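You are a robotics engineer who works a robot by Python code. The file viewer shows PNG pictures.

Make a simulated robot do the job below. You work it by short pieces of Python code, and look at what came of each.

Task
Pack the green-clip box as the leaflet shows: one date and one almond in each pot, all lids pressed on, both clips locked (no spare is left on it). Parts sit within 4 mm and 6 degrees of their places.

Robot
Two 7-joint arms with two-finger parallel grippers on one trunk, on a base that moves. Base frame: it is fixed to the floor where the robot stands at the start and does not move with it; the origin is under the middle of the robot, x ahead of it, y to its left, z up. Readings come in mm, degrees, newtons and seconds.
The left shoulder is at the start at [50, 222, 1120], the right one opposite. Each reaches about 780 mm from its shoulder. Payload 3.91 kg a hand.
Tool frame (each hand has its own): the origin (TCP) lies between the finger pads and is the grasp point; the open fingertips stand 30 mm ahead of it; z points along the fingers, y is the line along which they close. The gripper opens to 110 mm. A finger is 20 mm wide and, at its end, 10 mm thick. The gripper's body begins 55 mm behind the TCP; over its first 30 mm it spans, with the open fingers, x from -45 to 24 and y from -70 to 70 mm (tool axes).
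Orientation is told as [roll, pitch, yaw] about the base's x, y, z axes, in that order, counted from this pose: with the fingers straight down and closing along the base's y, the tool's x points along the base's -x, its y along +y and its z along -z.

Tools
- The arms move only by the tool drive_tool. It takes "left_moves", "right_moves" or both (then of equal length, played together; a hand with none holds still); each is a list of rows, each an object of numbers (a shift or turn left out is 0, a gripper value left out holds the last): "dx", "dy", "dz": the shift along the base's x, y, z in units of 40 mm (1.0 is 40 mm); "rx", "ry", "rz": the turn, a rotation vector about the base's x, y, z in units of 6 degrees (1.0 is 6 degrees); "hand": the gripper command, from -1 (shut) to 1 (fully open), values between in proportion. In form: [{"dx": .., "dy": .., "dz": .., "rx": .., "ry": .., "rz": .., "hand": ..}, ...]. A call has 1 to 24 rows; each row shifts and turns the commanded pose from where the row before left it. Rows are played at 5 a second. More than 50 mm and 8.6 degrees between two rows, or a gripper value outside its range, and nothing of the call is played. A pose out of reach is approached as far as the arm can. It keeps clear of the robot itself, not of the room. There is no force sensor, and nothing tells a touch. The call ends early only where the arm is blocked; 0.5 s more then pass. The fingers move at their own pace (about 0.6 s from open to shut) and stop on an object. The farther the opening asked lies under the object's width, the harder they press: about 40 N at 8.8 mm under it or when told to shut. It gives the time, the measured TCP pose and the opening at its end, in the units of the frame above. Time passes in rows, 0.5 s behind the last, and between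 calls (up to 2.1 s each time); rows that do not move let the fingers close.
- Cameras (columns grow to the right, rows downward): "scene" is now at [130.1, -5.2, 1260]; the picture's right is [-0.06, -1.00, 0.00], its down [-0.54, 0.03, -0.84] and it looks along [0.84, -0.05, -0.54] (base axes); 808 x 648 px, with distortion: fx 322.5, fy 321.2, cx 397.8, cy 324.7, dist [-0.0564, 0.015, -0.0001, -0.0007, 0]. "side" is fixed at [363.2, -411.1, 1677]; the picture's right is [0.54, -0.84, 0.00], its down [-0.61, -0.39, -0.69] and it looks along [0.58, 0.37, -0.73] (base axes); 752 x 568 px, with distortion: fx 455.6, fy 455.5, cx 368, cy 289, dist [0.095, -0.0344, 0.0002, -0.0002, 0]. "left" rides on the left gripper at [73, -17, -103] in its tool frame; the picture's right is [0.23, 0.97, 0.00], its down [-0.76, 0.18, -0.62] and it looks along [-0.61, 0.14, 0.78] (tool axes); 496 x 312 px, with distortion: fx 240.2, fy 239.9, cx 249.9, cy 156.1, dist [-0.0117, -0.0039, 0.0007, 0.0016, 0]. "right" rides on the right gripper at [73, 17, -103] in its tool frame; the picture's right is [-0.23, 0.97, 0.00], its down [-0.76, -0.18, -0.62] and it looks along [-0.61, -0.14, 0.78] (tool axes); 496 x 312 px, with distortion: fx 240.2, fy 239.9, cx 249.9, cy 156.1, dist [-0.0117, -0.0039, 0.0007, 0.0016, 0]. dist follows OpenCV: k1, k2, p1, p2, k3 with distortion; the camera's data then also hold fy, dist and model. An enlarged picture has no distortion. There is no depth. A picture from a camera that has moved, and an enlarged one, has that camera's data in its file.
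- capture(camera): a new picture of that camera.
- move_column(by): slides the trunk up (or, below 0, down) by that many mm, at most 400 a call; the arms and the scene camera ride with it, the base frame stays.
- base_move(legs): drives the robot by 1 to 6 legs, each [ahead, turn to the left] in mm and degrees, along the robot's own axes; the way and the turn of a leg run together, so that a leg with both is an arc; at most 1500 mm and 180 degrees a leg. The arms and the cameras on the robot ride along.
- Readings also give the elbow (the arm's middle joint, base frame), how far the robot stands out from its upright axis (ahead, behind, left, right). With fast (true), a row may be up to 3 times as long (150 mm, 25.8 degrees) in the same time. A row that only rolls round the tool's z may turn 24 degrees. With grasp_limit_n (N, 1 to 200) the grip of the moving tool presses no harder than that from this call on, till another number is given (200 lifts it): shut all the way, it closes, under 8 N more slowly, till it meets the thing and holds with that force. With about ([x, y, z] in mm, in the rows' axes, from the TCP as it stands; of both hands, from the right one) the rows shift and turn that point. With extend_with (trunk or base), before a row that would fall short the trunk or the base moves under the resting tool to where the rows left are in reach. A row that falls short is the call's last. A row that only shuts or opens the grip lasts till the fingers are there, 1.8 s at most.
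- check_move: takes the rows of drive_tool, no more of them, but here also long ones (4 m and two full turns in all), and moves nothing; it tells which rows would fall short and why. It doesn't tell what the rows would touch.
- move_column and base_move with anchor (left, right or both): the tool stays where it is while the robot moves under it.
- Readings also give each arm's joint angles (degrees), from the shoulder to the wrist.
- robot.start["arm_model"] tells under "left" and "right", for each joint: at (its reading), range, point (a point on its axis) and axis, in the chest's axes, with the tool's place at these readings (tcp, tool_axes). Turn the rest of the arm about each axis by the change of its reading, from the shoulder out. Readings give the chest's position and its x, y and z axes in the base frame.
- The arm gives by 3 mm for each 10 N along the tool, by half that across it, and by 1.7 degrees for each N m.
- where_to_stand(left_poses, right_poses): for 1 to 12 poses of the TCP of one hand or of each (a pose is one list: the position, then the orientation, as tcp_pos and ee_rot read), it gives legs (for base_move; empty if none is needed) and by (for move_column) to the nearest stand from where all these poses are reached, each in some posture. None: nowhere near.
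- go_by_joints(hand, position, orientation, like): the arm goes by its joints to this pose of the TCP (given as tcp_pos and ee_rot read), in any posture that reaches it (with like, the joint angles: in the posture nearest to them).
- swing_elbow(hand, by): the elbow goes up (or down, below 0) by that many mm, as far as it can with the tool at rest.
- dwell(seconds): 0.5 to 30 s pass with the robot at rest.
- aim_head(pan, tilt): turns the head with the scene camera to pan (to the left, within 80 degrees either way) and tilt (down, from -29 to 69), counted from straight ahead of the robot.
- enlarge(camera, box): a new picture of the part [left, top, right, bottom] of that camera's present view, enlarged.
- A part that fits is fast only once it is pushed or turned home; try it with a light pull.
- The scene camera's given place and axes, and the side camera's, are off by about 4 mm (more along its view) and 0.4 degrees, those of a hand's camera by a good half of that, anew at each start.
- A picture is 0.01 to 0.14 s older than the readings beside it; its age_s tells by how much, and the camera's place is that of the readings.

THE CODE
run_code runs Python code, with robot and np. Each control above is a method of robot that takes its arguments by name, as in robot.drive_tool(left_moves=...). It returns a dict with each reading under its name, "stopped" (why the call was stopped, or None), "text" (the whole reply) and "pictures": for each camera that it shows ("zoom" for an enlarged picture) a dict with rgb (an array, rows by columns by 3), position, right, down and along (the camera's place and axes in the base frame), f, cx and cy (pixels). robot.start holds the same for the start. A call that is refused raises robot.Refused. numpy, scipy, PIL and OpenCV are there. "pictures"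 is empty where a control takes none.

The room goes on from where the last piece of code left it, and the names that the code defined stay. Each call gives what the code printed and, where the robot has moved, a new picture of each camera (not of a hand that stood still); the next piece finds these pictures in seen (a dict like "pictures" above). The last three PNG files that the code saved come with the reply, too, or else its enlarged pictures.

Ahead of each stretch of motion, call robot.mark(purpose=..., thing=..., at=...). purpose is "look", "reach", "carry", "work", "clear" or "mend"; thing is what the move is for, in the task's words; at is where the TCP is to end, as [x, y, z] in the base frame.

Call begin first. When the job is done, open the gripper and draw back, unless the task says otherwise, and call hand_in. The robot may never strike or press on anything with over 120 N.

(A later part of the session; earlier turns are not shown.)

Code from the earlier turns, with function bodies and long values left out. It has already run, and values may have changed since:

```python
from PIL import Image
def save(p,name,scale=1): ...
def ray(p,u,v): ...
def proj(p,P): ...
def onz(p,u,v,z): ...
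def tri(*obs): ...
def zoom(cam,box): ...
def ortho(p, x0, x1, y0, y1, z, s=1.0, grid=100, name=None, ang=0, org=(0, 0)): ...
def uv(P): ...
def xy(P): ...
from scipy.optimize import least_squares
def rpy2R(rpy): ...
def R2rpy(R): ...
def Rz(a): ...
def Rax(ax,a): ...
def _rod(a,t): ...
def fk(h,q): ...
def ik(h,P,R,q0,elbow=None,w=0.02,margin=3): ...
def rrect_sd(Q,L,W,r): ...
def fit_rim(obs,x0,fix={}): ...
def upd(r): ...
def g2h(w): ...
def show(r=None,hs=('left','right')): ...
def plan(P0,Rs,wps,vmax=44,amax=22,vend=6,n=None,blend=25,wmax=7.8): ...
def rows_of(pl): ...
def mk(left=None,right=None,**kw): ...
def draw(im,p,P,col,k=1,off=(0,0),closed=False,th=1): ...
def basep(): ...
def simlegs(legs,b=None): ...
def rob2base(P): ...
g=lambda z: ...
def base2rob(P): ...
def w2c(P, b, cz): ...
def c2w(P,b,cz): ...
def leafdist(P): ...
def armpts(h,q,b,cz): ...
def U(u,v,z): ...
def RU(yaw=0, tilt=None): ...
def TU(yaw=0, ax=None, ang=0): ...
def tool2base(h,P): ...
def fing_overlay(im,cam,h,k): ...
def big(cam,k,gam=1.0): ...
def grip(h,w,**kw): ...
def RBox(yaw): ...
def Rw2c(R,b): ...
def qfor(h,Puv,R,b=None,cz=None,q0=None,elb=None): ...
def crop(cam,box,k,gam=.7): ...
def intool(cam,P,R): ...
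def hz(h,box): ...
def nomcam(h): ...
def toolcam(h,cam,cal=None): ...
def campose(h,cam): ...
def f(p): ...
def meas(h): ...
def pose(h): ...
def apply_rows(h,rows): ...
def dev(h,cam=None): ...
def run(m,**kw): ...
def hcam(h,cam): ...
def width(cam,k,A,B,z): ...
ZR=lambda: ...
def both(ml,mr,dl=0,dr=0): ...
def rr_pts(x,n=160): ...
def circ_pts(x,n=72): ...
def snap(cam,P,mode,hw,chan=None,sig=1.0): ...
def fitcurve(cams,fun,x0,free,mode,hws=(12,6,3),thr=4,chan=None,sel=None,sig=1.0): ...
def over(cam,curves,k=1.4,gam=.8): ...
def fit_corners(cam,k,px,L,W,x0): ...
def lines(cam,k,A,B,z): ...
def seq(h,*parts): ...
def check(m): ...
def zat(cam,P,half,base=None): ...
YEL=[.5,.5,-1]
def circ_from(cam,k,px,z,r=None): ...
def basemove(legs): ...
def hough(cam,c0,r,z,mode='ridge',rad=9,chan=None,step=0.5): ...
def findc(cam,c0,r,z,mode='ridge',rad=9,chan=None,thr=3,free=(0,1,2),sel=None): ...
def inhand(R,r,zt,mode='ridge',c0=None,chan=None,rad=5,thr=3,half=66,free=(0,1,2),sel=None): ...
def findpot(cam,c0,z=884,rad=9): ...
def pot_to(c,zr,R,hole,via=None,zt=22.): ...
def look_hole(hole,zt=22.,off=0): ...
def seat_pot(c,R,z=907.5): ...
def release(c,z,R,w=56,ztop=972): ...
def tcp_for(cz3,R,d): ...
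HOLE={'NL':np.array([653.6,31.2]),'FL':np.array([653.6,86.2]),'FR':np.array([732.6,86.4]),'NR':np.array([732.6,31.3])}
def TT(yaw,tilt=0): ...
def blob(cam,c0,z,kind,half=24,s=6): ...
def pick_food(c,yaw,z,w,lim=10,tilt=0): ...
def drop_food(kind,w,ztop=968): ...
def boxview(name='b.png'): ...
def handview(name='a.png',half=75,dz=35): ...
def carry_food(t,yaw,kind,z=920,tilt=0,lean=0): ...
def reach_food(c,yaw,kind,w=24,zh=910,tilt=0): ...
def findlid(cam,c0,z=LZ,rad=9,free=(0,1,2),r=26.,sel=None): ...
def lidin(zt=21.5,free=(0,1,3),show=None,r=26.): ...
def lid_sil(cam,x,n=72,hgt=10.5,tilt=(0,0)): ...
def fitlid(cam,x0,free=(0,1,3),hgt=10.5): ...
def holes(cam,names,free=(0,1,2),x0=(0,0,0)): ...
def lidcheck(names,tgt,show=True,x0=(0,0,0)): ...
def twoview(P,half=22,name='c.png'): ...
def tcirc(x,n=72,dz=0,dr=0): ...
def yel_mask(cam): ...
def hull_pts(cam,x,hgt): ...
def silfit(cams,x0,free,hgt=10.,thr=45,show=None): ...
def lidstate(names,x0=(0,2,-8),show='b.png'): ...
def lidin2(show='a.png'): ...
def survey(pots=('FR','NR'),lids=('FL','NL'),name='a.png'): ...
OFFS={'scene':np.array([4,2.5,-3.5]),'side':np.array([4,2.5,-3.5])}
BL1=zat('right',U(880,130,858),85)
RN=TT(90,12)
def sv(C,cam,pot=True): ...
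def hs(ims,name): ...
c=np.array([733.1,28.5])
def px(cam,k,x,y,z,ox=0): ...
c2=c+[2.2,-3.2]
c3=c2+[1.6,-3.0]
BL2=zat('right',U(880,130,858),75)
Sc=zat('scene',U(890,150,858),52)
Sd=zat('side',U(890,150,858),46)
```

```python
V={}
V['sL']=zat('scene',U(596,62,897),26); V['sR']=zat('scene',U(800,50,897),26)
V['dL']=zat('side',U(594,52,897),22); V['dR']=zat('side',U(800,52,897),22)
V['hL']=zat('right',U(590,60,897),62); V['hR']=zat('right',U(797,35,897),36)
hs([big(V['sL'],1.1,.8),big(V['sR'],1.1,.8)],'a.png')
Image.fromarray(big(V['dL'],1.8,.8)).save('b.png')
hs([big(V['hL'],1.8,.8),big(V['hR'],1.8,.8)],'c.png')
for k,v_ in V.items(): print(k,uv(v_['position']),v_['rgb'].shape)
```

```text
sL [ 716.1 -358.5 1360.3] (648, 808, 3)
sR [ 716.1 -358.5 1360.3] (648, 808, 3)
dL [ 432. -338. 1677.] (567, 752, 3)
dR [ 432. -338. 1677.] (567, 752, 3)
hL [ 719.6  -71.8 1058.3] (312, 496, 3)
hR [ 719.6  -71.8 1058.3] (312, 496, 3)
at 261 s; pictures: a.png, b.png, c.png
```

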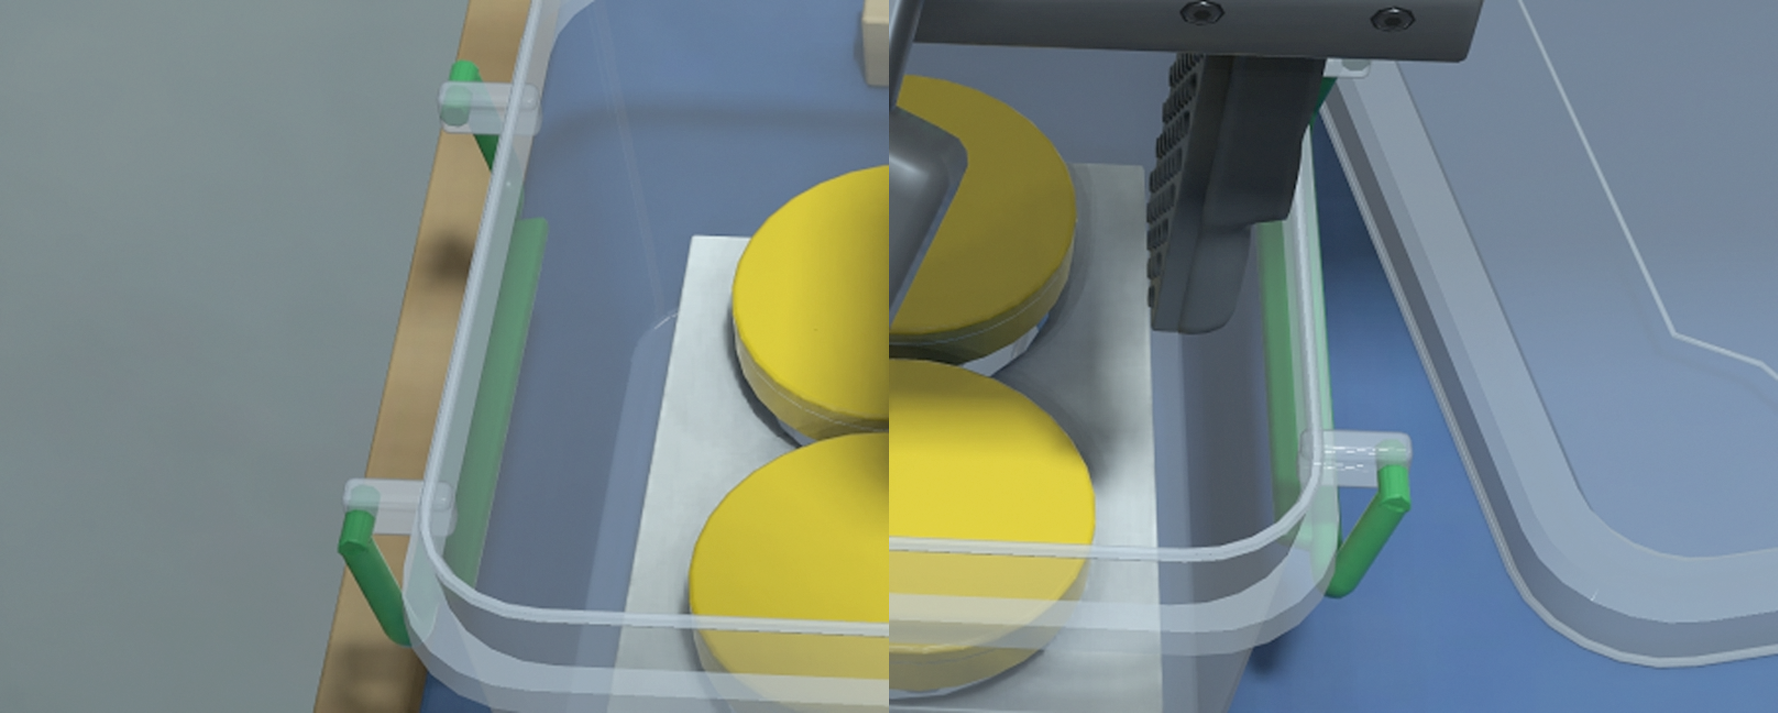

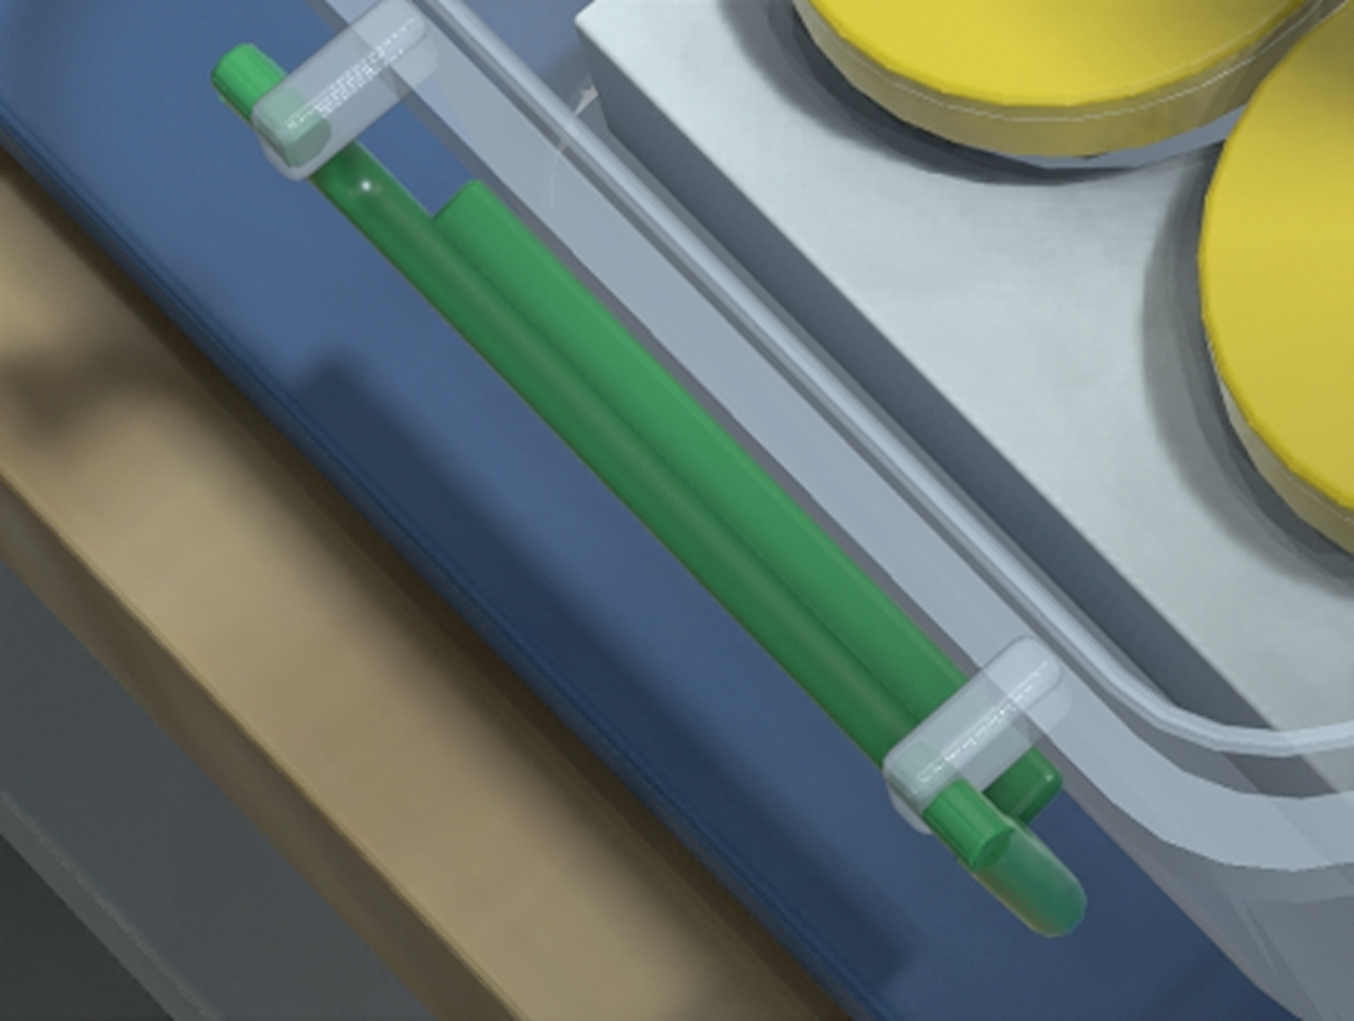

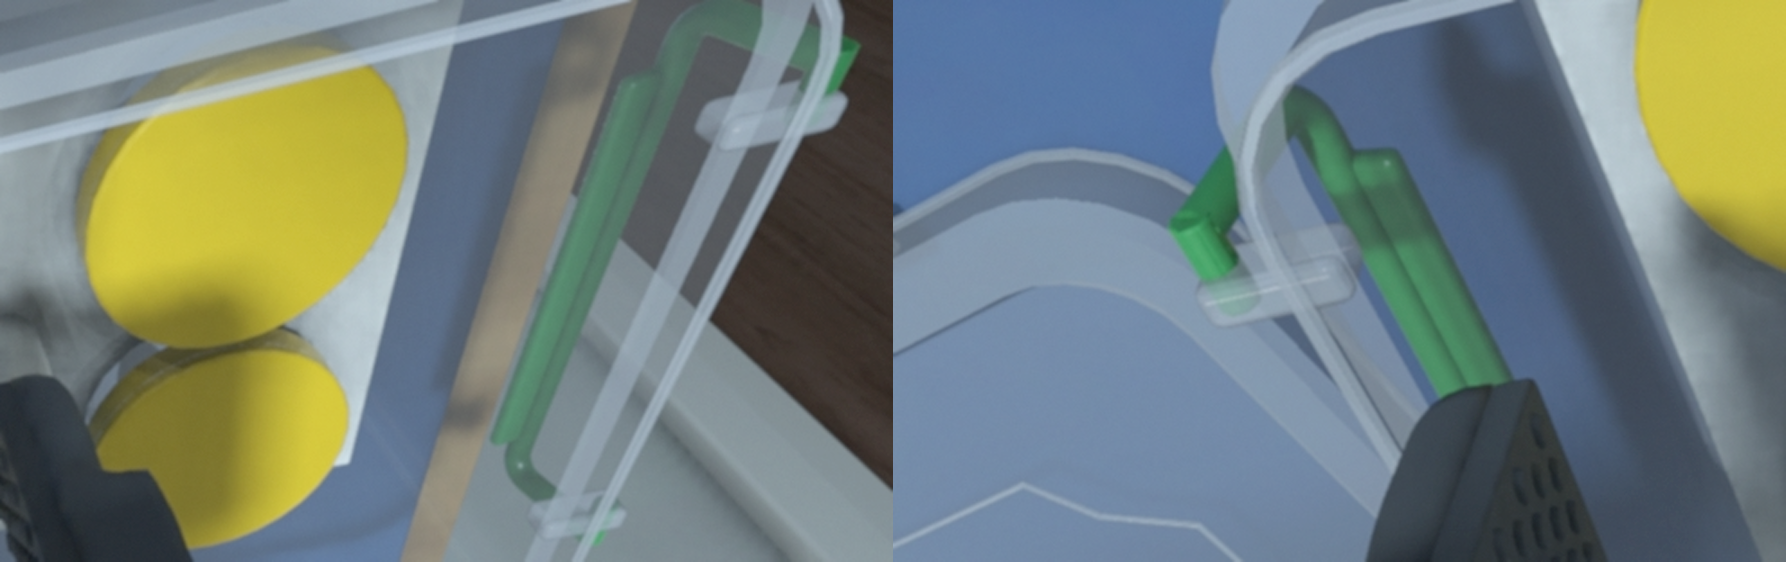

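```python
K={'sL':1.1,'sR':1.1,'dL':1.8,'hL':1.8,'hR':1.8}
obs={'LA':[('sL',353,545),('dL',990,848),('hL',848,46)],
 'LB':[('sL',465,68),('dL',230,62),('hL',598,540)],
 'LC':[('sL',404,628),('dL',1052,900),('hL',700,22)],
 'LD':[('dL',352,185),('hL',518,468)],
 'LE':[('sL',541,222),('dL',468,190),('hL',500,437)],
 'LF':[('dL',1047,778),('hL',630,84)],
 'RA':[('sR',507,503),('hR',294,221)],
 'RC':[('sR',449,582),('hR',408,107)]}
# anchors: centres of the four lids' tops in each camera
Call={'s':zat('scene',U(697,61,880),40),'d':zat('side',U(697,61,880),42),'h':zat('right',U(697,61,885),85)}
anch=[]
for k,cam in(('s','scene'),('d','side')):
    o=OFFS[cam]
    for n in('FL','NL','NR'):
        c0=np.array(HOLE[n])+o[:2]+[0,1]; c1,_=hough(Call[k],c0,26.1,888.5+o[2],'in',5,YEL); x,e=fitlid(Call[k],[*c1,26.1,888.5+o[2]],(0,1),10.)
        anch.append((n,k,proj(Call[k],U(x[0],x[1],x[3]))[0])); print(k,n,x.round(1),e)
for n in('FL','NL','NR'):
    c1,_=hough(Call['h'],np.array(HOLE[n])+[1,1],25.8,889,'in',6,YEL); x,e=fitlid(Call['h'],[*c1,25.8,889],(0,1,3),9.5); anch.append((n,'h',proj(Call['h'],U(x[0],x[1],x[3]))[0])); print('h',n,x.round(1),e)
names=list(obs)+['FL','NL','NR']
P0=np.array([[589,10,910],[589,108,910],[597,12,886],[597,106,886],[603,98,886],[603,20,886],[798,10,910],[790,12,886],[654,87,889],[654,32,889],[733,32,889]],float)
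def shifted(c,t): d=dict(c); d['position']=c['position']+xy(np.array(t,float)); return d
def f(p):
    T={'s':p[:3],'d':p[3:6],'h':np.zeros(3)}; P=p[6:].reshape(-1,3); e=[]
    for i,n in enumerate(obs):
        for k,x,y in obs[n]:
            c=shifted(V[k],T[k[0]]); s=np.linalg.norm(U(*P[i])-c['position'])/c['f']; e+=list((proj(c,U(*P[i]))[0]-((np.array([x,y])+.5)/K[k]-.5))*s)
    for n,k,q in anch:
        i=names.index(n); c=shifted(Call[k],T[k]); s=np.linalg.norm(U(*P[i])-c['position'])/c['f']; e+=list((proj(c,U(*P[i]))[0]-q)*s)
    e+=list(.1*(p[:3]+[4,2.5,-3.5]))+list(.05*(p[3:6]+[3.5,-5,-3.5]))+list(.5*(P[-3:,2]-889))
    return np.array(e)
s=least_squares(f,np.r_[-4,-2.5,3.5,-3.5,5,3.5,P0.ravel()]); print('T',s.x[:6].round(1),'rms',np.sqrt((s.fun**2).mean()).round(2))
for n,p in zip(names,s.x[6:].reshape(-1,3)): print(n,p.round(1))
TS,TD=s.x[:3],s.x[3:6]
```

```text
s FL [658.3  91.6  26.1 885. ] (48, 53, 0.29)
s NL [658.5  36.2  26.1 885. ] (56, 59, 0.52)
s NR [739.3  33.2  26.1 885. ] (54, 57, 0.51)
d FL [658.2  83.5  26.1 885. ] (52, 57, 0.46)
d NL [658.3  28.2  26.1 885. ] (51, 59, 0.43)
d NR [739.1  24.6  26.1 885. ] (29, 38, 0.36)
h FL [655.2  90.8  25.8 886.6] (38, 43, 0.2)
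h NL [652.1  41.2  25.8 879.5] (38, 61, 0.85)
h NR [737.3  36.5  25.8 882. ] (35, 64, 0.95)
T [-2.9 -0.2  1.6 -1.2  8.2 -0.6] rms 0.3
LA [588.2  14.9 913. ]
LB [588.8 107.3 913.6]
LC [592.8  18.3 891.4]
LD [593.8 105.4 891.4]
LE [599.5  97.3 890.9]
LF [599.3  26.2 890.4]
RA [799.8  13.6 913.1]
RC [795.1  18.3 889.8]
FL [655.8  89.3 888.6]
NL [655.8  34.7 888.9]
NR [736.3  31.3 889.1]
at 261 s; pictures: 694_zoom.png, 696_zoom.png, 698_zoom.png
```

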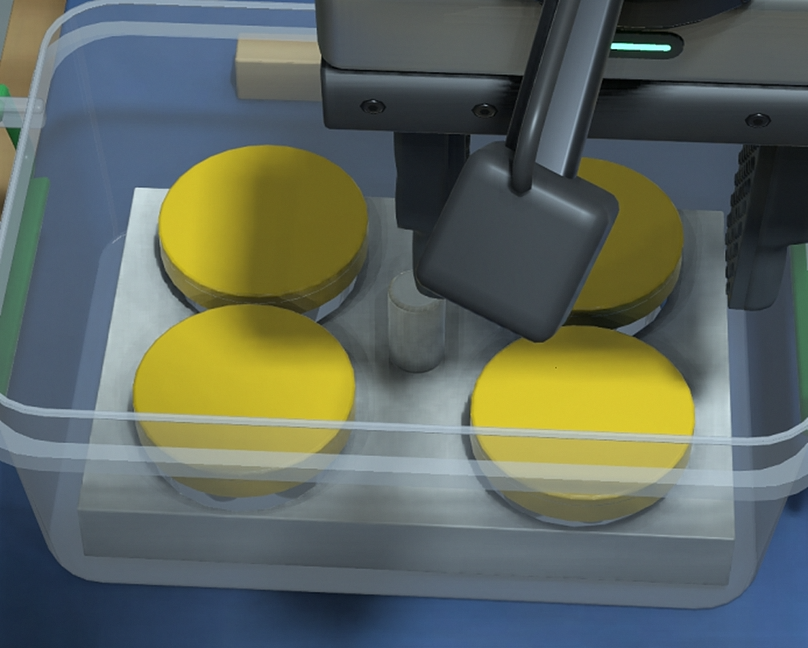

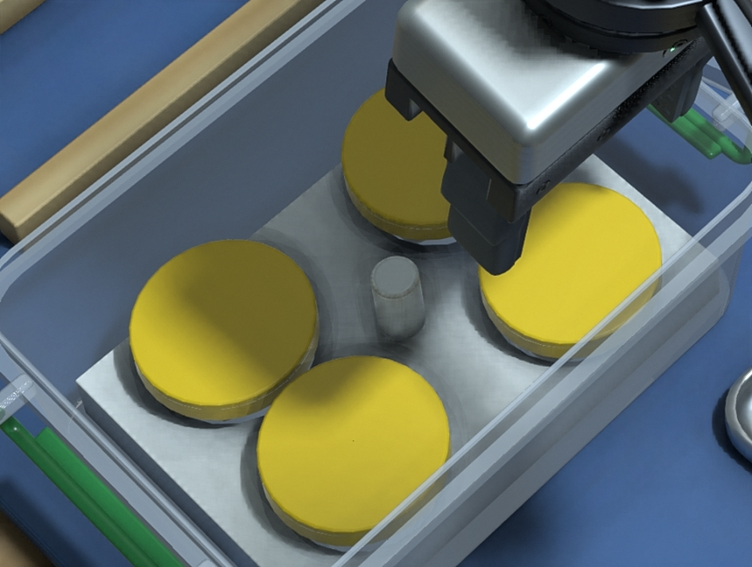

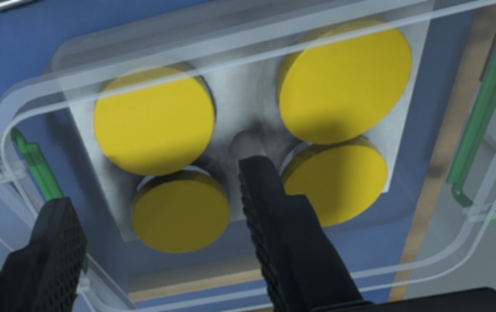

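```python
W_={'s':(shifted(Sc,TS),1.7),'d':(shifted(Sd,TD),1.8),'b1':(BL1,2.6),'b2':(BL2,2.6)}
def T3_(*o):
    P,e=tri(*[(W_[k][0],(x+.5)/W_[k][1]-.5,(y+.5)/W_[k][1]-.5) for k,x,y in o]); return uv(P).round(1),e
pts={'oct nl':[('s',672,812),('b1',468,234),('b2',555,258)],'oct nr':[('s',871,783),('b1',328,316),('b2',410,327)],
 'oct ln':[('s',564,756),('b1',605,270),('b2',676,287)],'oct rn':[('s',920,706),('b1',356,403),('b2',420,398)],
 'oct rf':[('s',751,405),('b1',674,609)],'oct fl':[('s',466,384),('d',384,512)],
 'ntab out L top':[('s',683,1012),('d',1090,912),('b2',412,45)],'ntab out R top':[('s',1062,950),('d',1265,652),('b2',130,205)],
 'ntab in L top':[('s',667,965),('d',1037,887),('b2',452,98)],'ntab in R top':[('s',1042,904),('d',1212,622),('b2',188,250)],
 'ftab out R':[('s',640,213),('d',350,243)],'ftab in R':[('s',660,238),('d',395,258)]}
for n,o in pts.items(): print(n,*T3_(*o))
for n,(x,y) in {'ftab out L':(150,472),'ftab in L':(192,490)}.items(): print(n,uv(onz(W_['d'][0],x/1.8,y/1.8,864)))
Zs=zat('scene',U(912,42,860),17); Zd=zat('side',U(912,42,860),16); Zf=zat('side',U(862,255,860),16); Zh=zat('right',U(908,42,860),26)
hs([big(Zs,1.1,.8),big(Zd,1.2,.8)],'a.png'); hs([big(Zf,1.2,.8),big(Zh,2,.8)],'b.png')
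```

```text
oct nl [875.2  81.1 857.7] [0.2, 0.2, 0.3]
oct nr [915.7  90.2 858.5] [0.1, 0.4, 0.4]
oct ln [855.9  95.5 857.2] [0.1, 0.3, 0.4]
oct rn [929.6 111.9 858.1] [0.2, 0.3, 0.5]
oct rf [909.4 202.2 857.6] [0.0, 0.0]
oct fl [845.4 200.6 862. ] [0.4, 0.4]
ntab out L top [869.4  28.3 860.6] [0.9, 1.1, 1.3]
ntab out R top [941.5  44.4 862.3] [1.7, 1.1, 0.8]
ntab in L top [867.3  38.8 862. ] [0.5, 0.3, 0.5]
ntab in R top [941.   57.5 861. ] [1.1, 0.8, 0.3]
ftab out R [890.8 259.6 864.1] [0.5, 0.5]
ftab in R [893.2 247.7 866.5] [0.6, 0.6]
ftab out L [818.2 242.3 864. ]
ftab in L [820.9 232.3 864. ]
at 261 s; pictures: a.png, b.png
```

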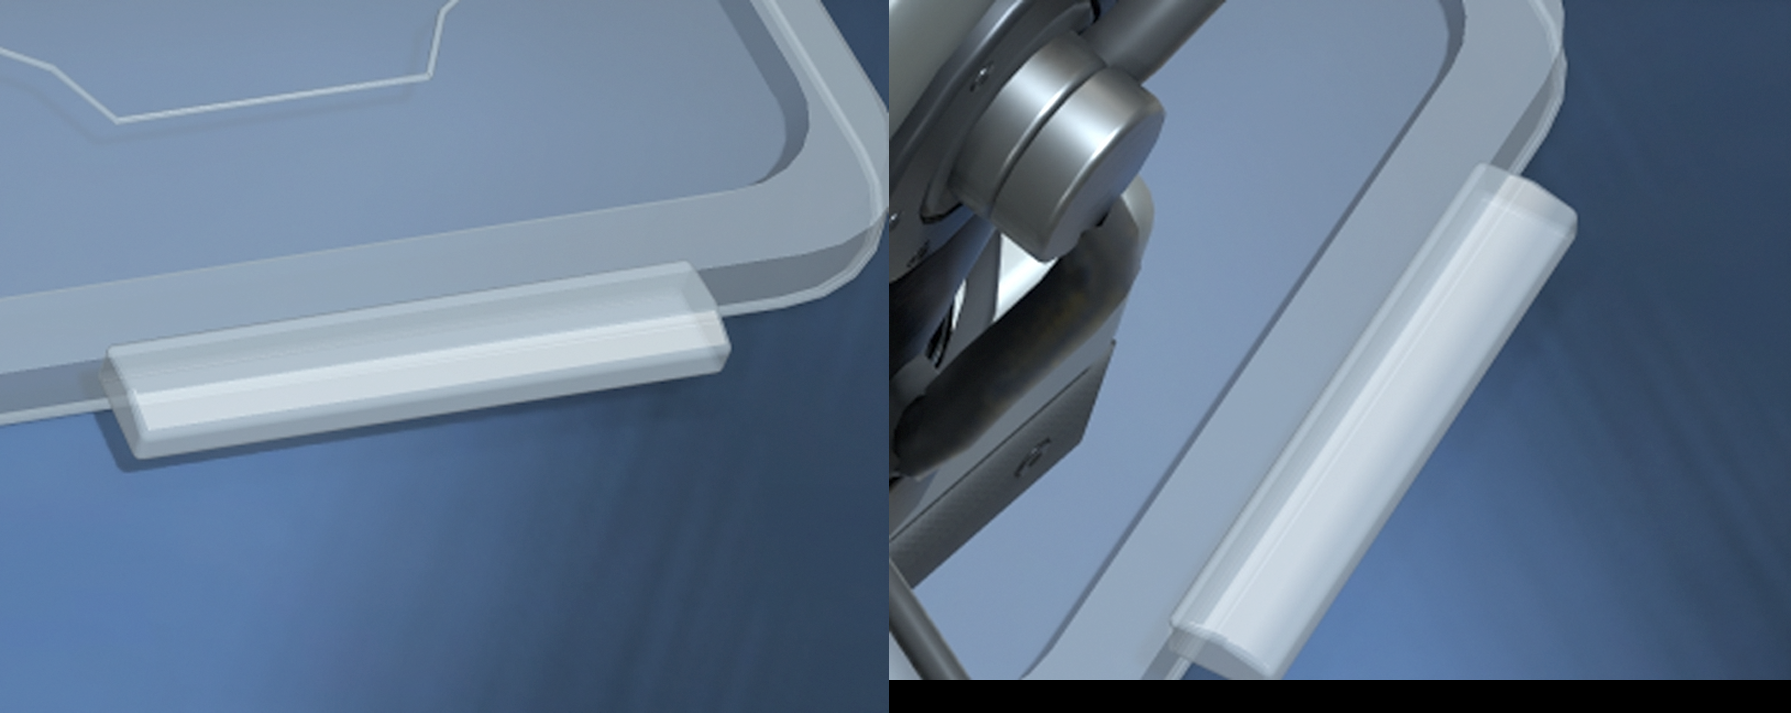

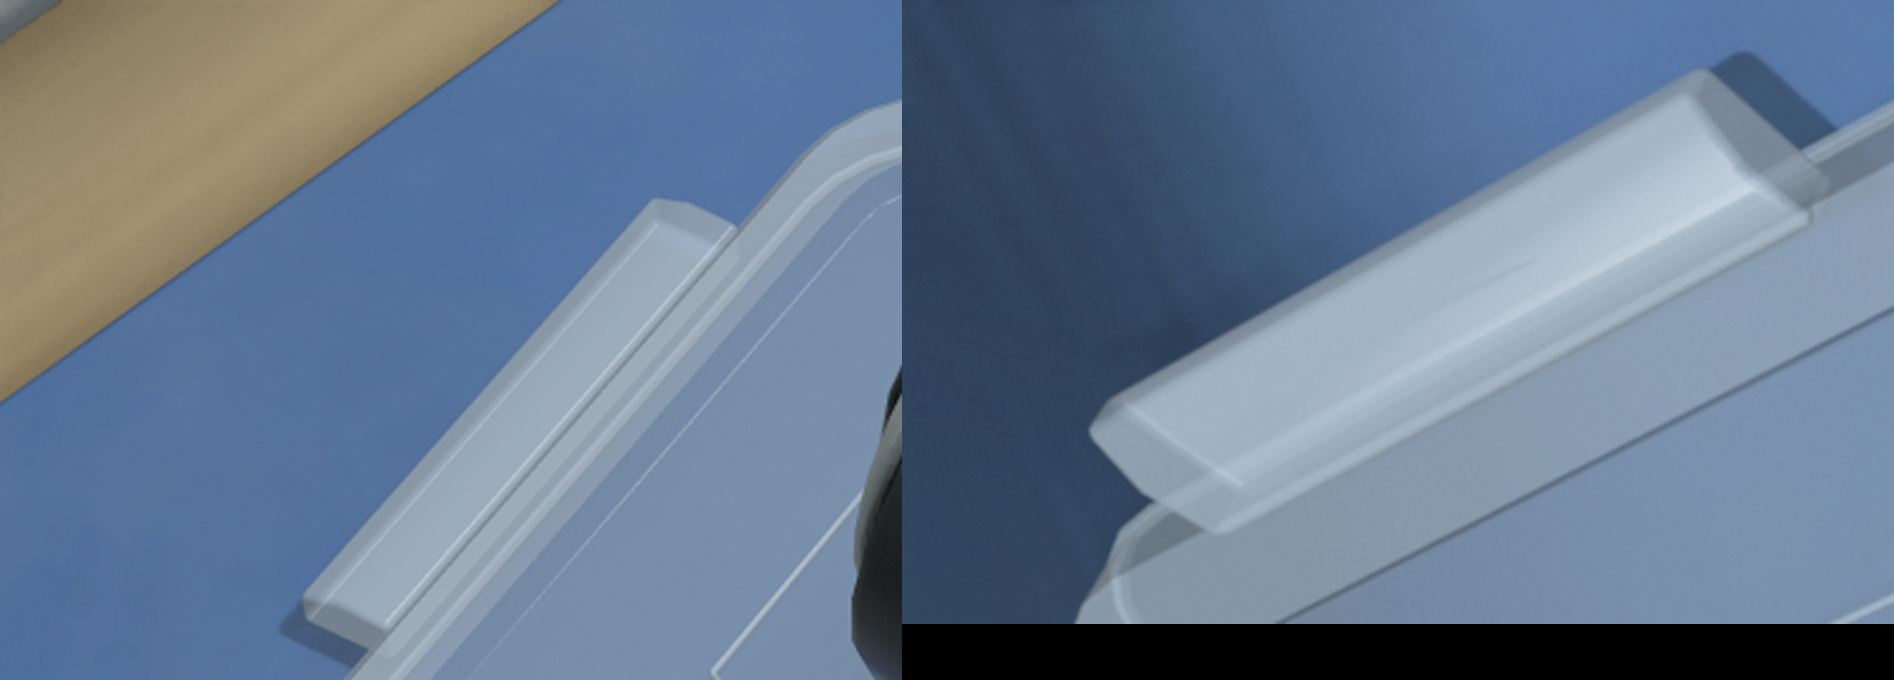

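```python
c_=W_['s'][0]
def pz(c,k,x,y,z): return uv(onz(c,(x+.5)/k-.5,(y+.5)/k-.5,z))[:2]
o={n:pz(c_,1.7,*p,857.7) for n,p in dict(nl=(672,812),nr=(871,783),rn=(920,706),rf=(751,405),fr=(644,361),fl=(466,384),ln=(564,756)).items()}
print({k:v_.round(1) for k,v_ in o.items()})
cen=np.mean([o['nl']+o['fr'],o['nr']+o['fl'],o['ln']+o['rf']],0)/2; print(cen,[(o[a]+o[b_]).round(1)/2 for a,b_ in(('nl','fr'),('nr','fl'),('ln','rf'))])
d=(o['fl']+o['fr']-o['nl']-o['nr']); ang=np.degrees(np.arctan2(d[1],d[0])); print('ang',ang,np.linalg.norm(d)/2)
def LP(a,b_,z,cen=cen,ang=ang): return xy(np.r_[cen+Rz(ang)[:2,:2]@[a,b_],z])
ims=[]
for key,k in(('s',1.1),('b2',1.8)):
    c=W_[key][0]; cur=[rr_pts([*cen,ang,200,146,24,852.5]),rr_pts([*cen,ang,198,144,23,862.5]),rr_pts([*cen,ang,174,120,12,862.5])]
    for sgn in(1,-1): cur.append(np.array([LP(sgn*a,b_,z) for a,b_,z in((100,-37.5,862.5),(112,-37.5,861),(112,37.5,861),(100,37.5,862.5))]))
    ims.append(over(c,cur,k*1.55))
Image.fromarray(ims[0]).save('a.png'); Image.fromarray(ims[1]).save('b.png')
```

```text
{'nl': array([875.3,  81.3]), 'nr': array([916.,  91.]), 'rn': array([929.7, 112.5]), 'rf': array([909.4, 202. ]), 'fr': array([887.6, 215.6]), 'fl': array([846.8, 205.8]), 'ln': array([855.7,  95.2])}
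[881.8 148.5] [array([881.5, 148.4]), array([881.4, 148.4]), array([882.5, 148.6])]
ang 102.8587410943602 127.72913759676103
at 261 s; pictures: a.png, b.png
```

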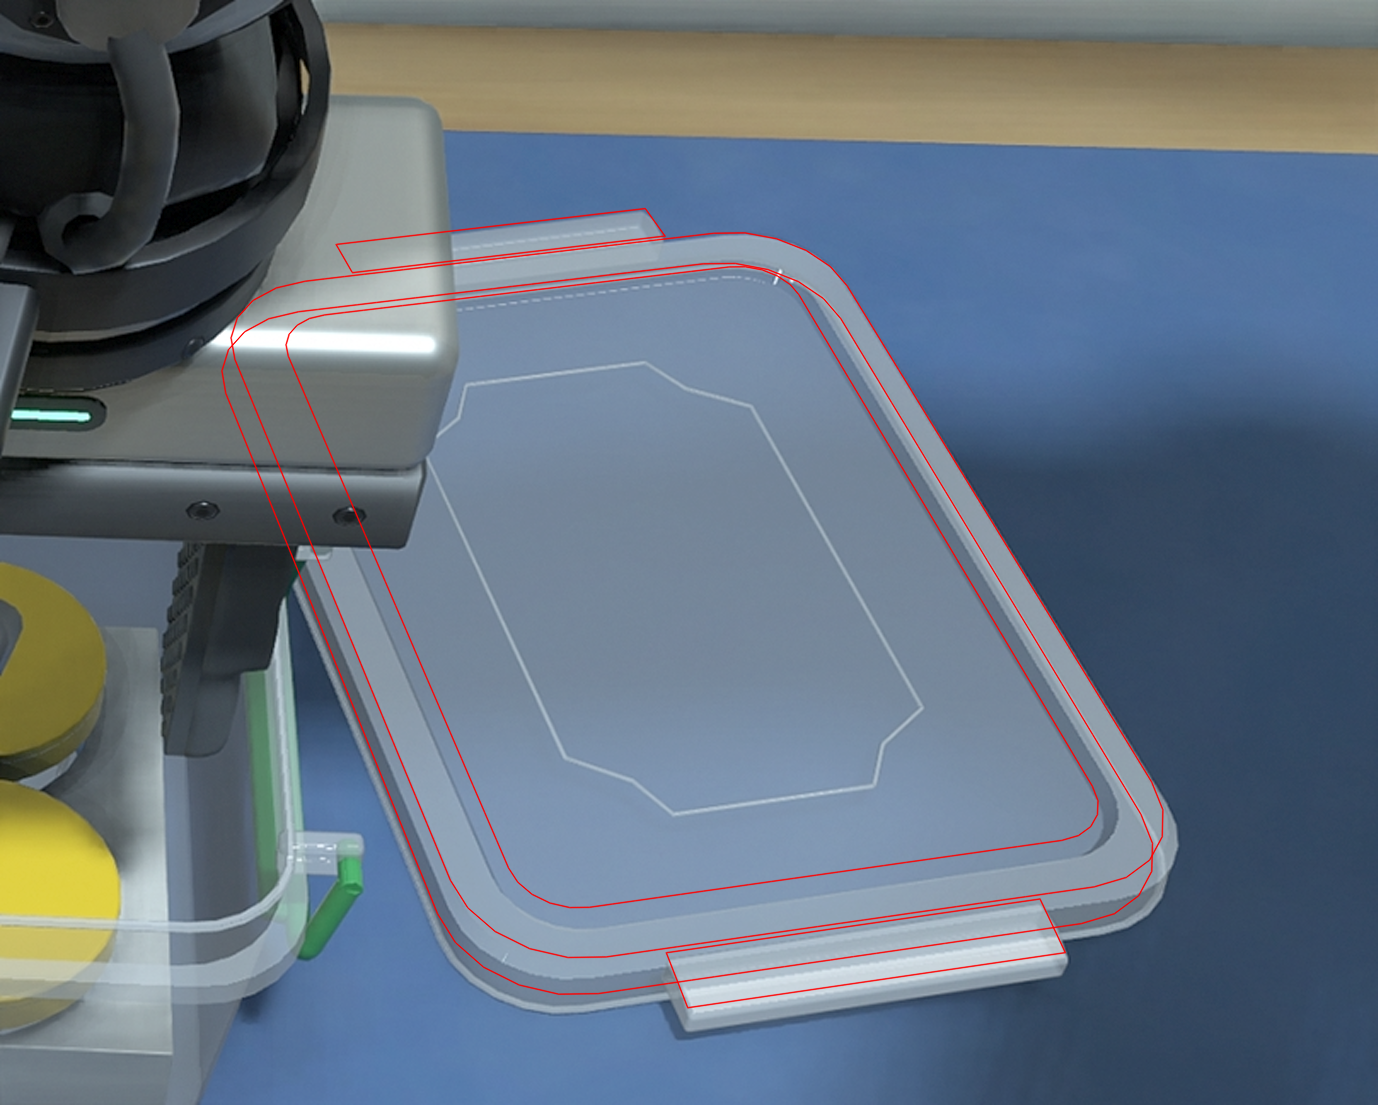

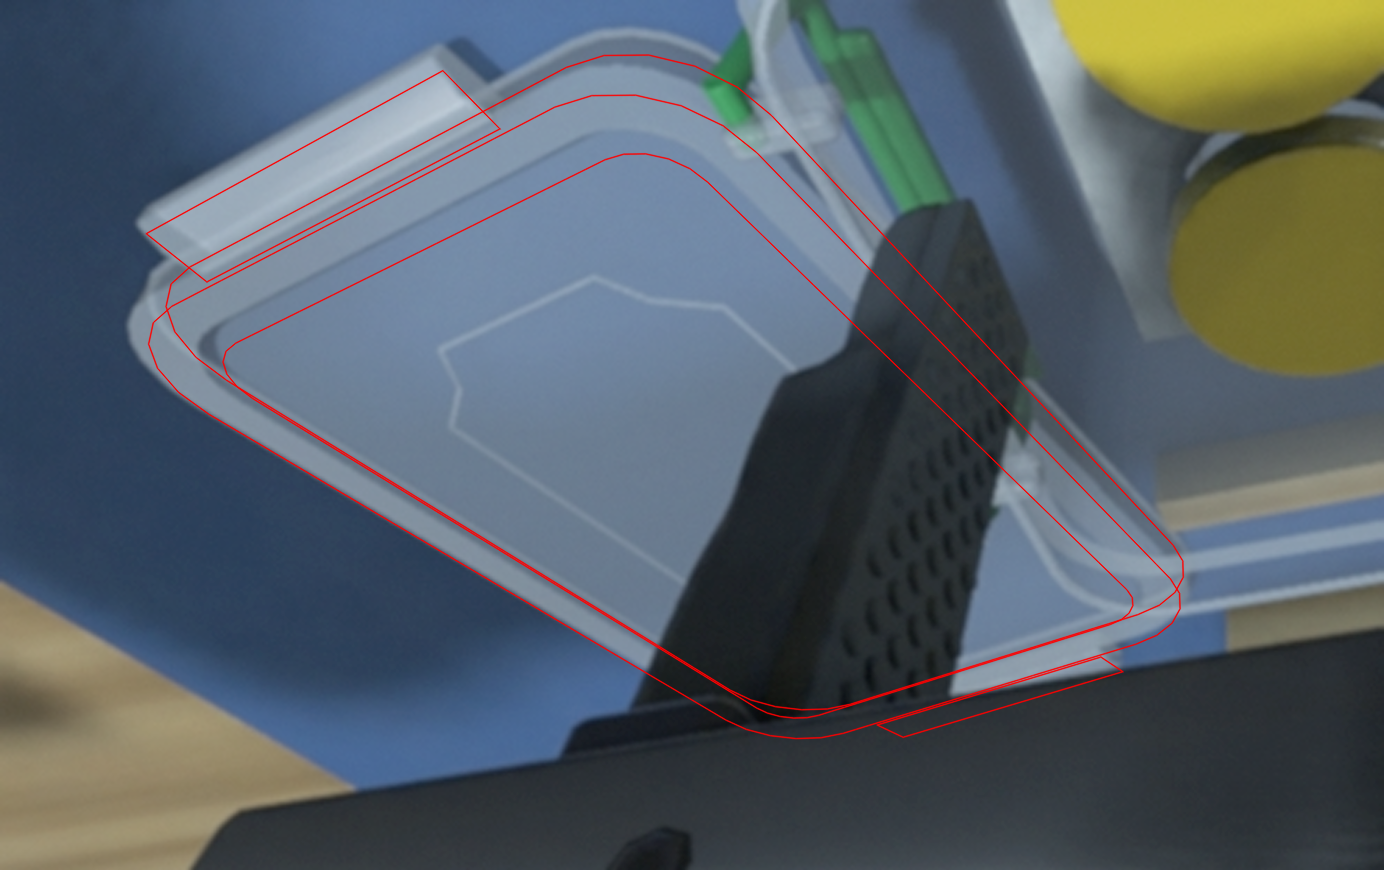

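```python
print('far rail end',pz(W_['d'][0],1.8,45,562,863),pz(W_['d'][0],1.8,10,528,863))
LC=np.array([881.8,148.5]); LA=102.8; e_=np.array([np.cos(np.radians(LA)),np.sin(np.radians(LA))])
RB=TT(LA,5); tip=np.r_[LC+113.2*e_,853.3]; TB=tcp_for(tip,RB,30); print(TB)
robot.mark(purpose='reach',thing='big lid',at=U(*TB).tolist())
m=seq('right',[(U(750,48,990),TT(92,11),70),(U(825,200,985),TT(100,7),90),(U(TB[0]-1,TB[1]-6,945),RB,90),(U(TB[0],TB[1]-1,910),RB,90,30)]); check(m)
r=run(m)
Hc=zat('right',U(*(LC+92*e_),858),105); Image.fromarray(big(Hc,2.6,.8)).save('a.png')
boxview('b.png')
```

```text
far rail end [788.2 240.9] [789.1 253. ]
[857.3 256.3 883.2]
9 rows: every row is in reach
t 262.8 chest 1241.0 base [646.6, -598.4, 117.3]
  right cmd [857.3 255.3 910. ] dev [ 0.4 -2.3  1.4] [-0.   0.2  0. ] w 89.5 q [70.8, 57.2, -87.6, 48.1, -89.8, 68.0, -163.9] elb [ 974.9  -15.2 1186.2]
at 263 s; pictures: scene, right, side, a.png, b.png
```

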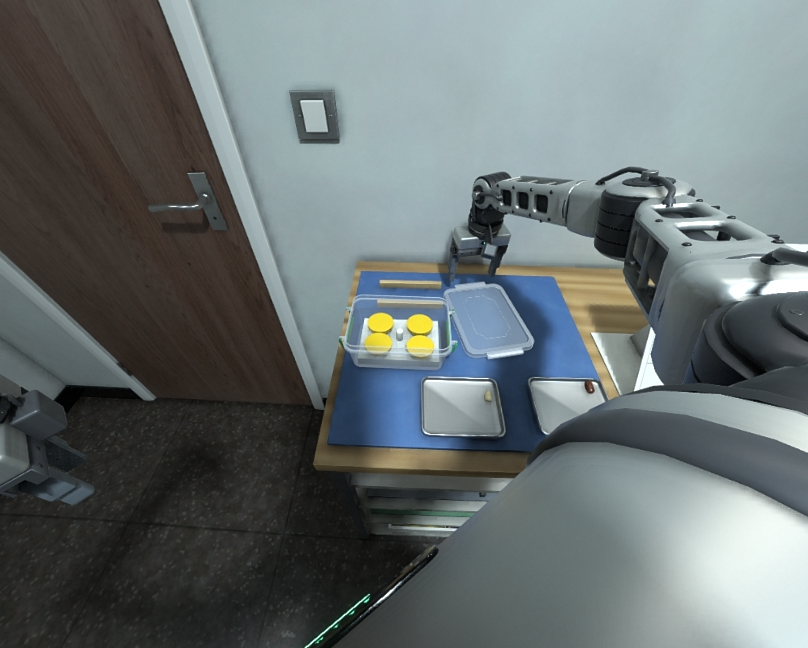

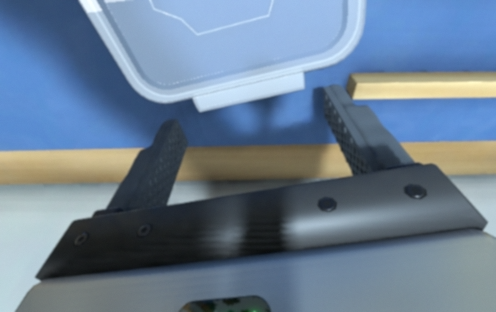

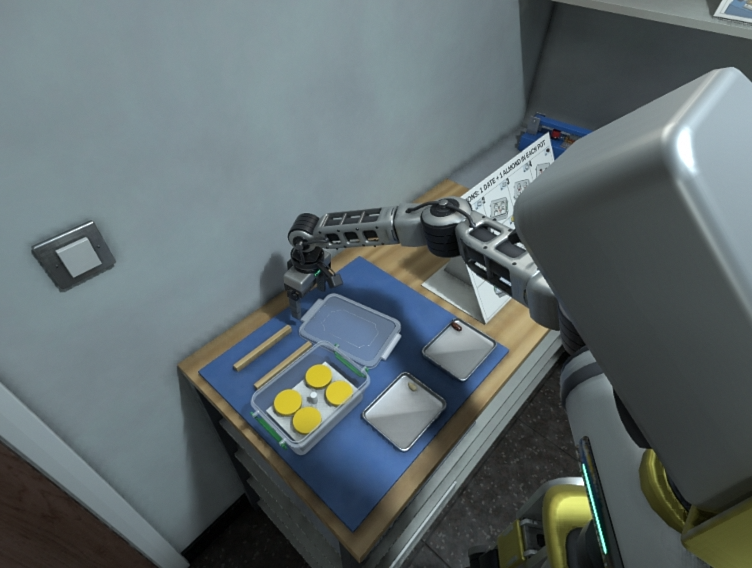

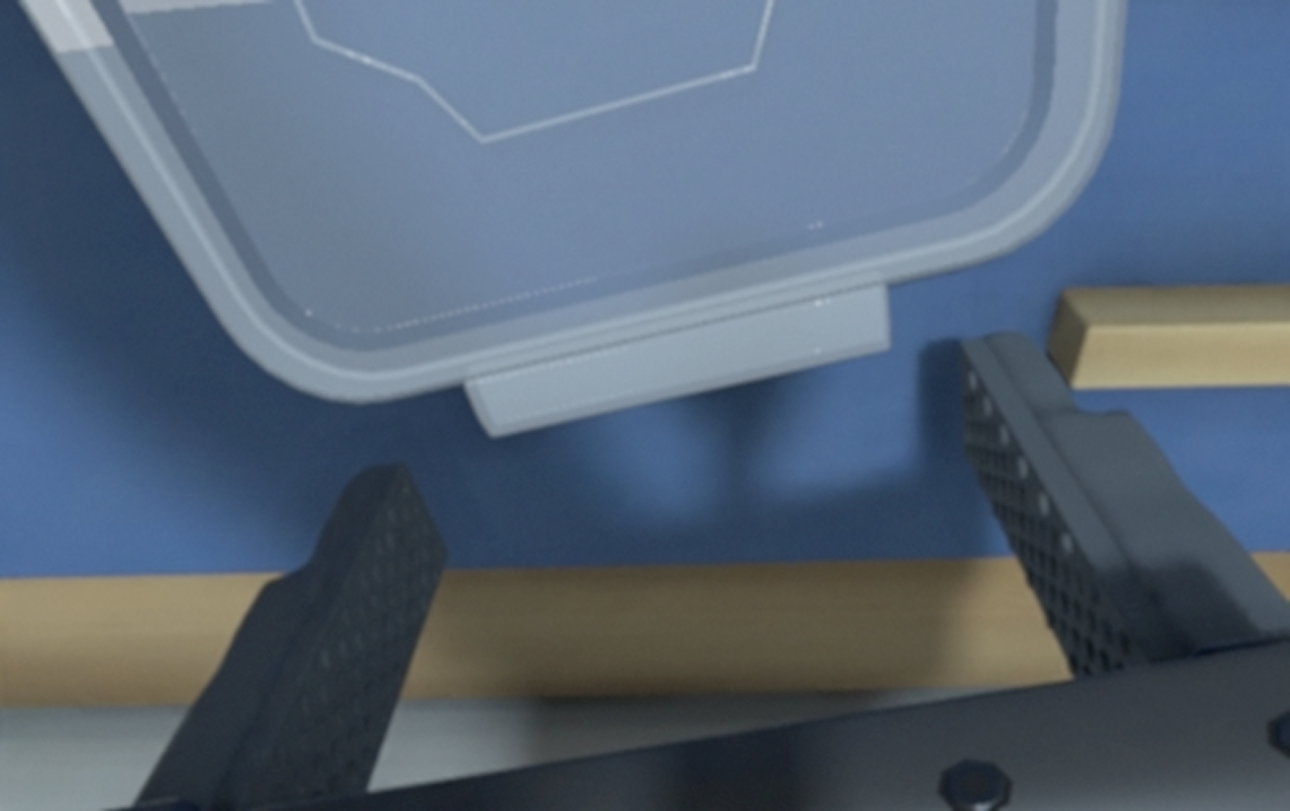

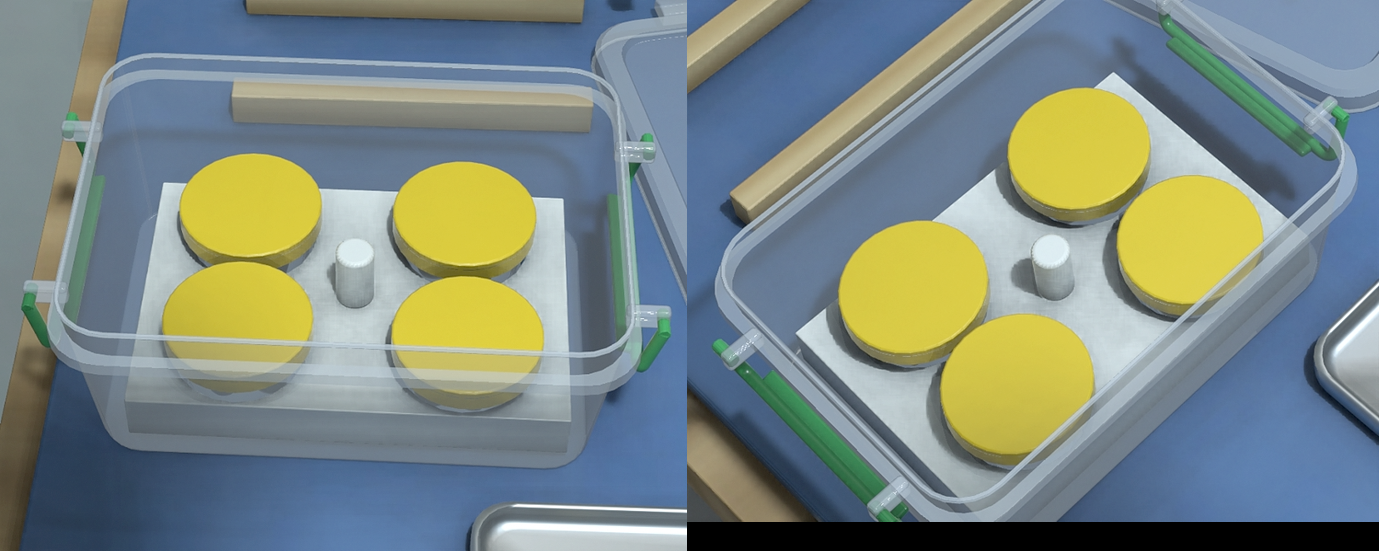

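```python
Ht=Hc
for n,p,z in(('oct fr',(484,141),857),('oct fl',(754,68),857),('tab inR',(466,381),860),('tab inL',(886,284),860),('tab outR',(494,437),859.3),('tab outL',(890,347),859.3),('rail',(1087,323),863),('rail2',(1073,387),863)):
    q=pz(Ht,2.6,*p,z); d=q-LC; print(n,q.round(1),'s,t',np.round([d@e_,d@[e_[1],-e_[0]]],1))
Cs=shifted(zat('scene',U(697,61,895),52),TS); Cd=shifted(zat('side',U(697,61,895),54),TD)
res={}; ims=[]
for k,C in(('s',Cs),('d',Cd)):
    cur=[]
    xr,e=fitcurve([C],rr_pts,[694.3,60.7,-.3,187.5,134,18,927.5],[0,1,2],'ridge',hws=(8,5,3)); xr,e=fitcurve([C],rr_pts,xr,[0,1,2,3,4],'ridge',hws=(4,3)); print(k,'rim',xr.round(1),e); cur.append(rr_pts(xr))
    xi,e=fitcurve([C],rr_pts,[695,60.5,-1,153,107,.5,874],[0,1,2,3,4],'in',hws=(12,6,3),thr=12); print(k,'ins',xi.round(1),e); cur.append(rr_pts(xi))
    Rr=Rz(xr[2])[:2,:2]; Ri=Rz(xi[2])[:2,:2]; print('   insert-box',((xi[:2]-xr[:2])@Rr).round(1),(xi[2]-xr[2]).round(1))
    for n,(a,b_) in dict(FL=(-39.5,27.6),NL=(-39.5,-27.6),FR=(39.5,27.6),NR=(39.5,-27.6)).items():
        c0=xi[:2]+Ri@[a,b_]; c1,_=hough(C,c0,26.1,889.5,'in',5,YEL); x,e=fitlid(C,[*c1,26.1,889.5],(0,1),10.); cur.append(circ_pts(x))
        print('  ',n,'vs insert',(x[:2]-c0).round(1),'vs box',(x[:2]-xr[:2]-Rr@[a,b_]).round(1),e)
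    ims.append(over(C,cur,900/C['rgb'].shape[1]))
hs(ims,'a.png')
```

```text
oct fr [886.5 215.6] s,t [64.4 19.4]
oct fl [845.7 206.2] s,t [ 64.2 -22.4]
tab inR [895.4 254.6] s,t [100.4  36.7]
tab inL [822.3 237.7] s,t [100.2 -38.3]
tab outR [892.3 266.9] s,t [113.1  36.4]
tab outL [819.7 249.6] s,t [112.3 -38.2]
rail [787.6 243.7] s,t [113.7 -70.7]
rail2 [786.5 256. ] s,t [125.9 -69.2]
s rim [694.2  59.3  -0.2 186.8 133.5  18.  927.5] (103, 104, 0.25)
s ins [695.7  59.2  -0.4 154.  106.    0.5 874. ] (83, 85, 0.22)
   insert-box [ 1.5 -0.1] -0.2
   FL vs insert [-0.8  1.6] vs box [0.8 1.7] (42, 53, 0.24)
   NL vs insert [-0.2  1.7] vs box [1.2 1.8] (41, 58, 0.41)
   FR vs insert [-0.6  1.8] vs box [1.  1.6] (41, 56, 0.24)
   NR vs insert [ 1.  -0.6] vs box [ 2.5 -0.9] (44, 59, 0.47)
d rim [693.8  59.8  -0.5 186.9 133.2  18.  927.5] (102, 104, 0.03)
d ins [695.3  59.6  -0.6 154.2 105.    0.5 874. ] (81, 82, 0.01)
   insert-box [ 1.5 -0.2] -0.1
   FL vs insert [-0.6  1.3] vs box [1.  1.2] (44, 57, 0.48)
   NL vs insert [0.1 1.6] vs box [1.5 1.5] (48, 62, 0.48)
   FR vs insert [-0.4  1.4] vs box [1.1 1.1] (53, 64, 0.63)
   NR vs insert [ 1.4 -1.2] vs box [ 2.8 -1.4] (42, 52, 0.46)
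at 263 s; pictures: a.png
```

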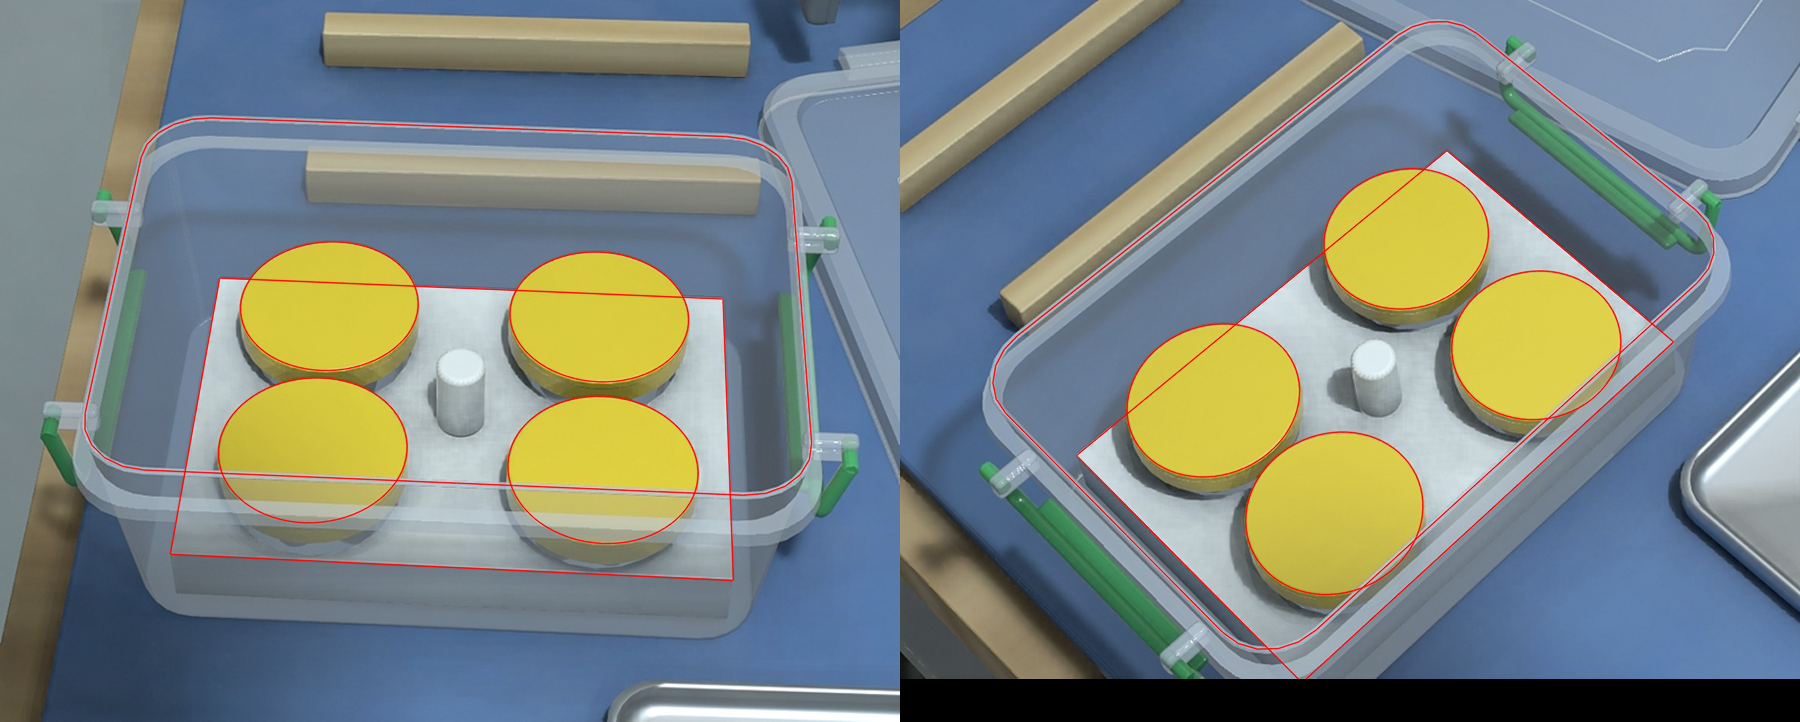

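```python
LA=103.0; e_=np.array([np.cos(np.radians(LA)),np.sin(np.radians(LA))]); t_=np.array([e_[1],-e_[0]])
RB=TT(LA,5); tip=np.r_[LC+112.6*e_-.9*t_,852.6]; TB=tcp_for(tip,RB,30); print(TB)
robot.mark(purpose='reach',thing='big lid',at=U(*TB).tolist())
m=seq('right',[(U(TB[0],TB[1],TB[2]+14),RB,90,18),(U(*TB),RB,90,12)],('hand',0)); check(m); r=run(m,grasp_limit_n=40)
Hg=zat('right',U(*(LC+92*e_),858),115); Image.fromarray(big(Hg,2.6,.8)).save('a.png')
twoview(U(858,255,860),20,'b.png')
```

```text
[856.2 255.5 882.5]
4 rows: every row is in reach
t 264.7 chest 1241.0 base [646.6, -598.4, 117.3]
  right cmd [856.2 255.5 882.5] dev [-0.4 -3.1  0.2] [ 0.  -0.1  0.1] w 74.8 q [67.7, 54.0, -87.4, 43.5, -89.0, 65.1, -166.1] elb [ 961.7  -15.5 1170.7]
at 265 s; pictures: scene, right, side, a.png, b.png
```

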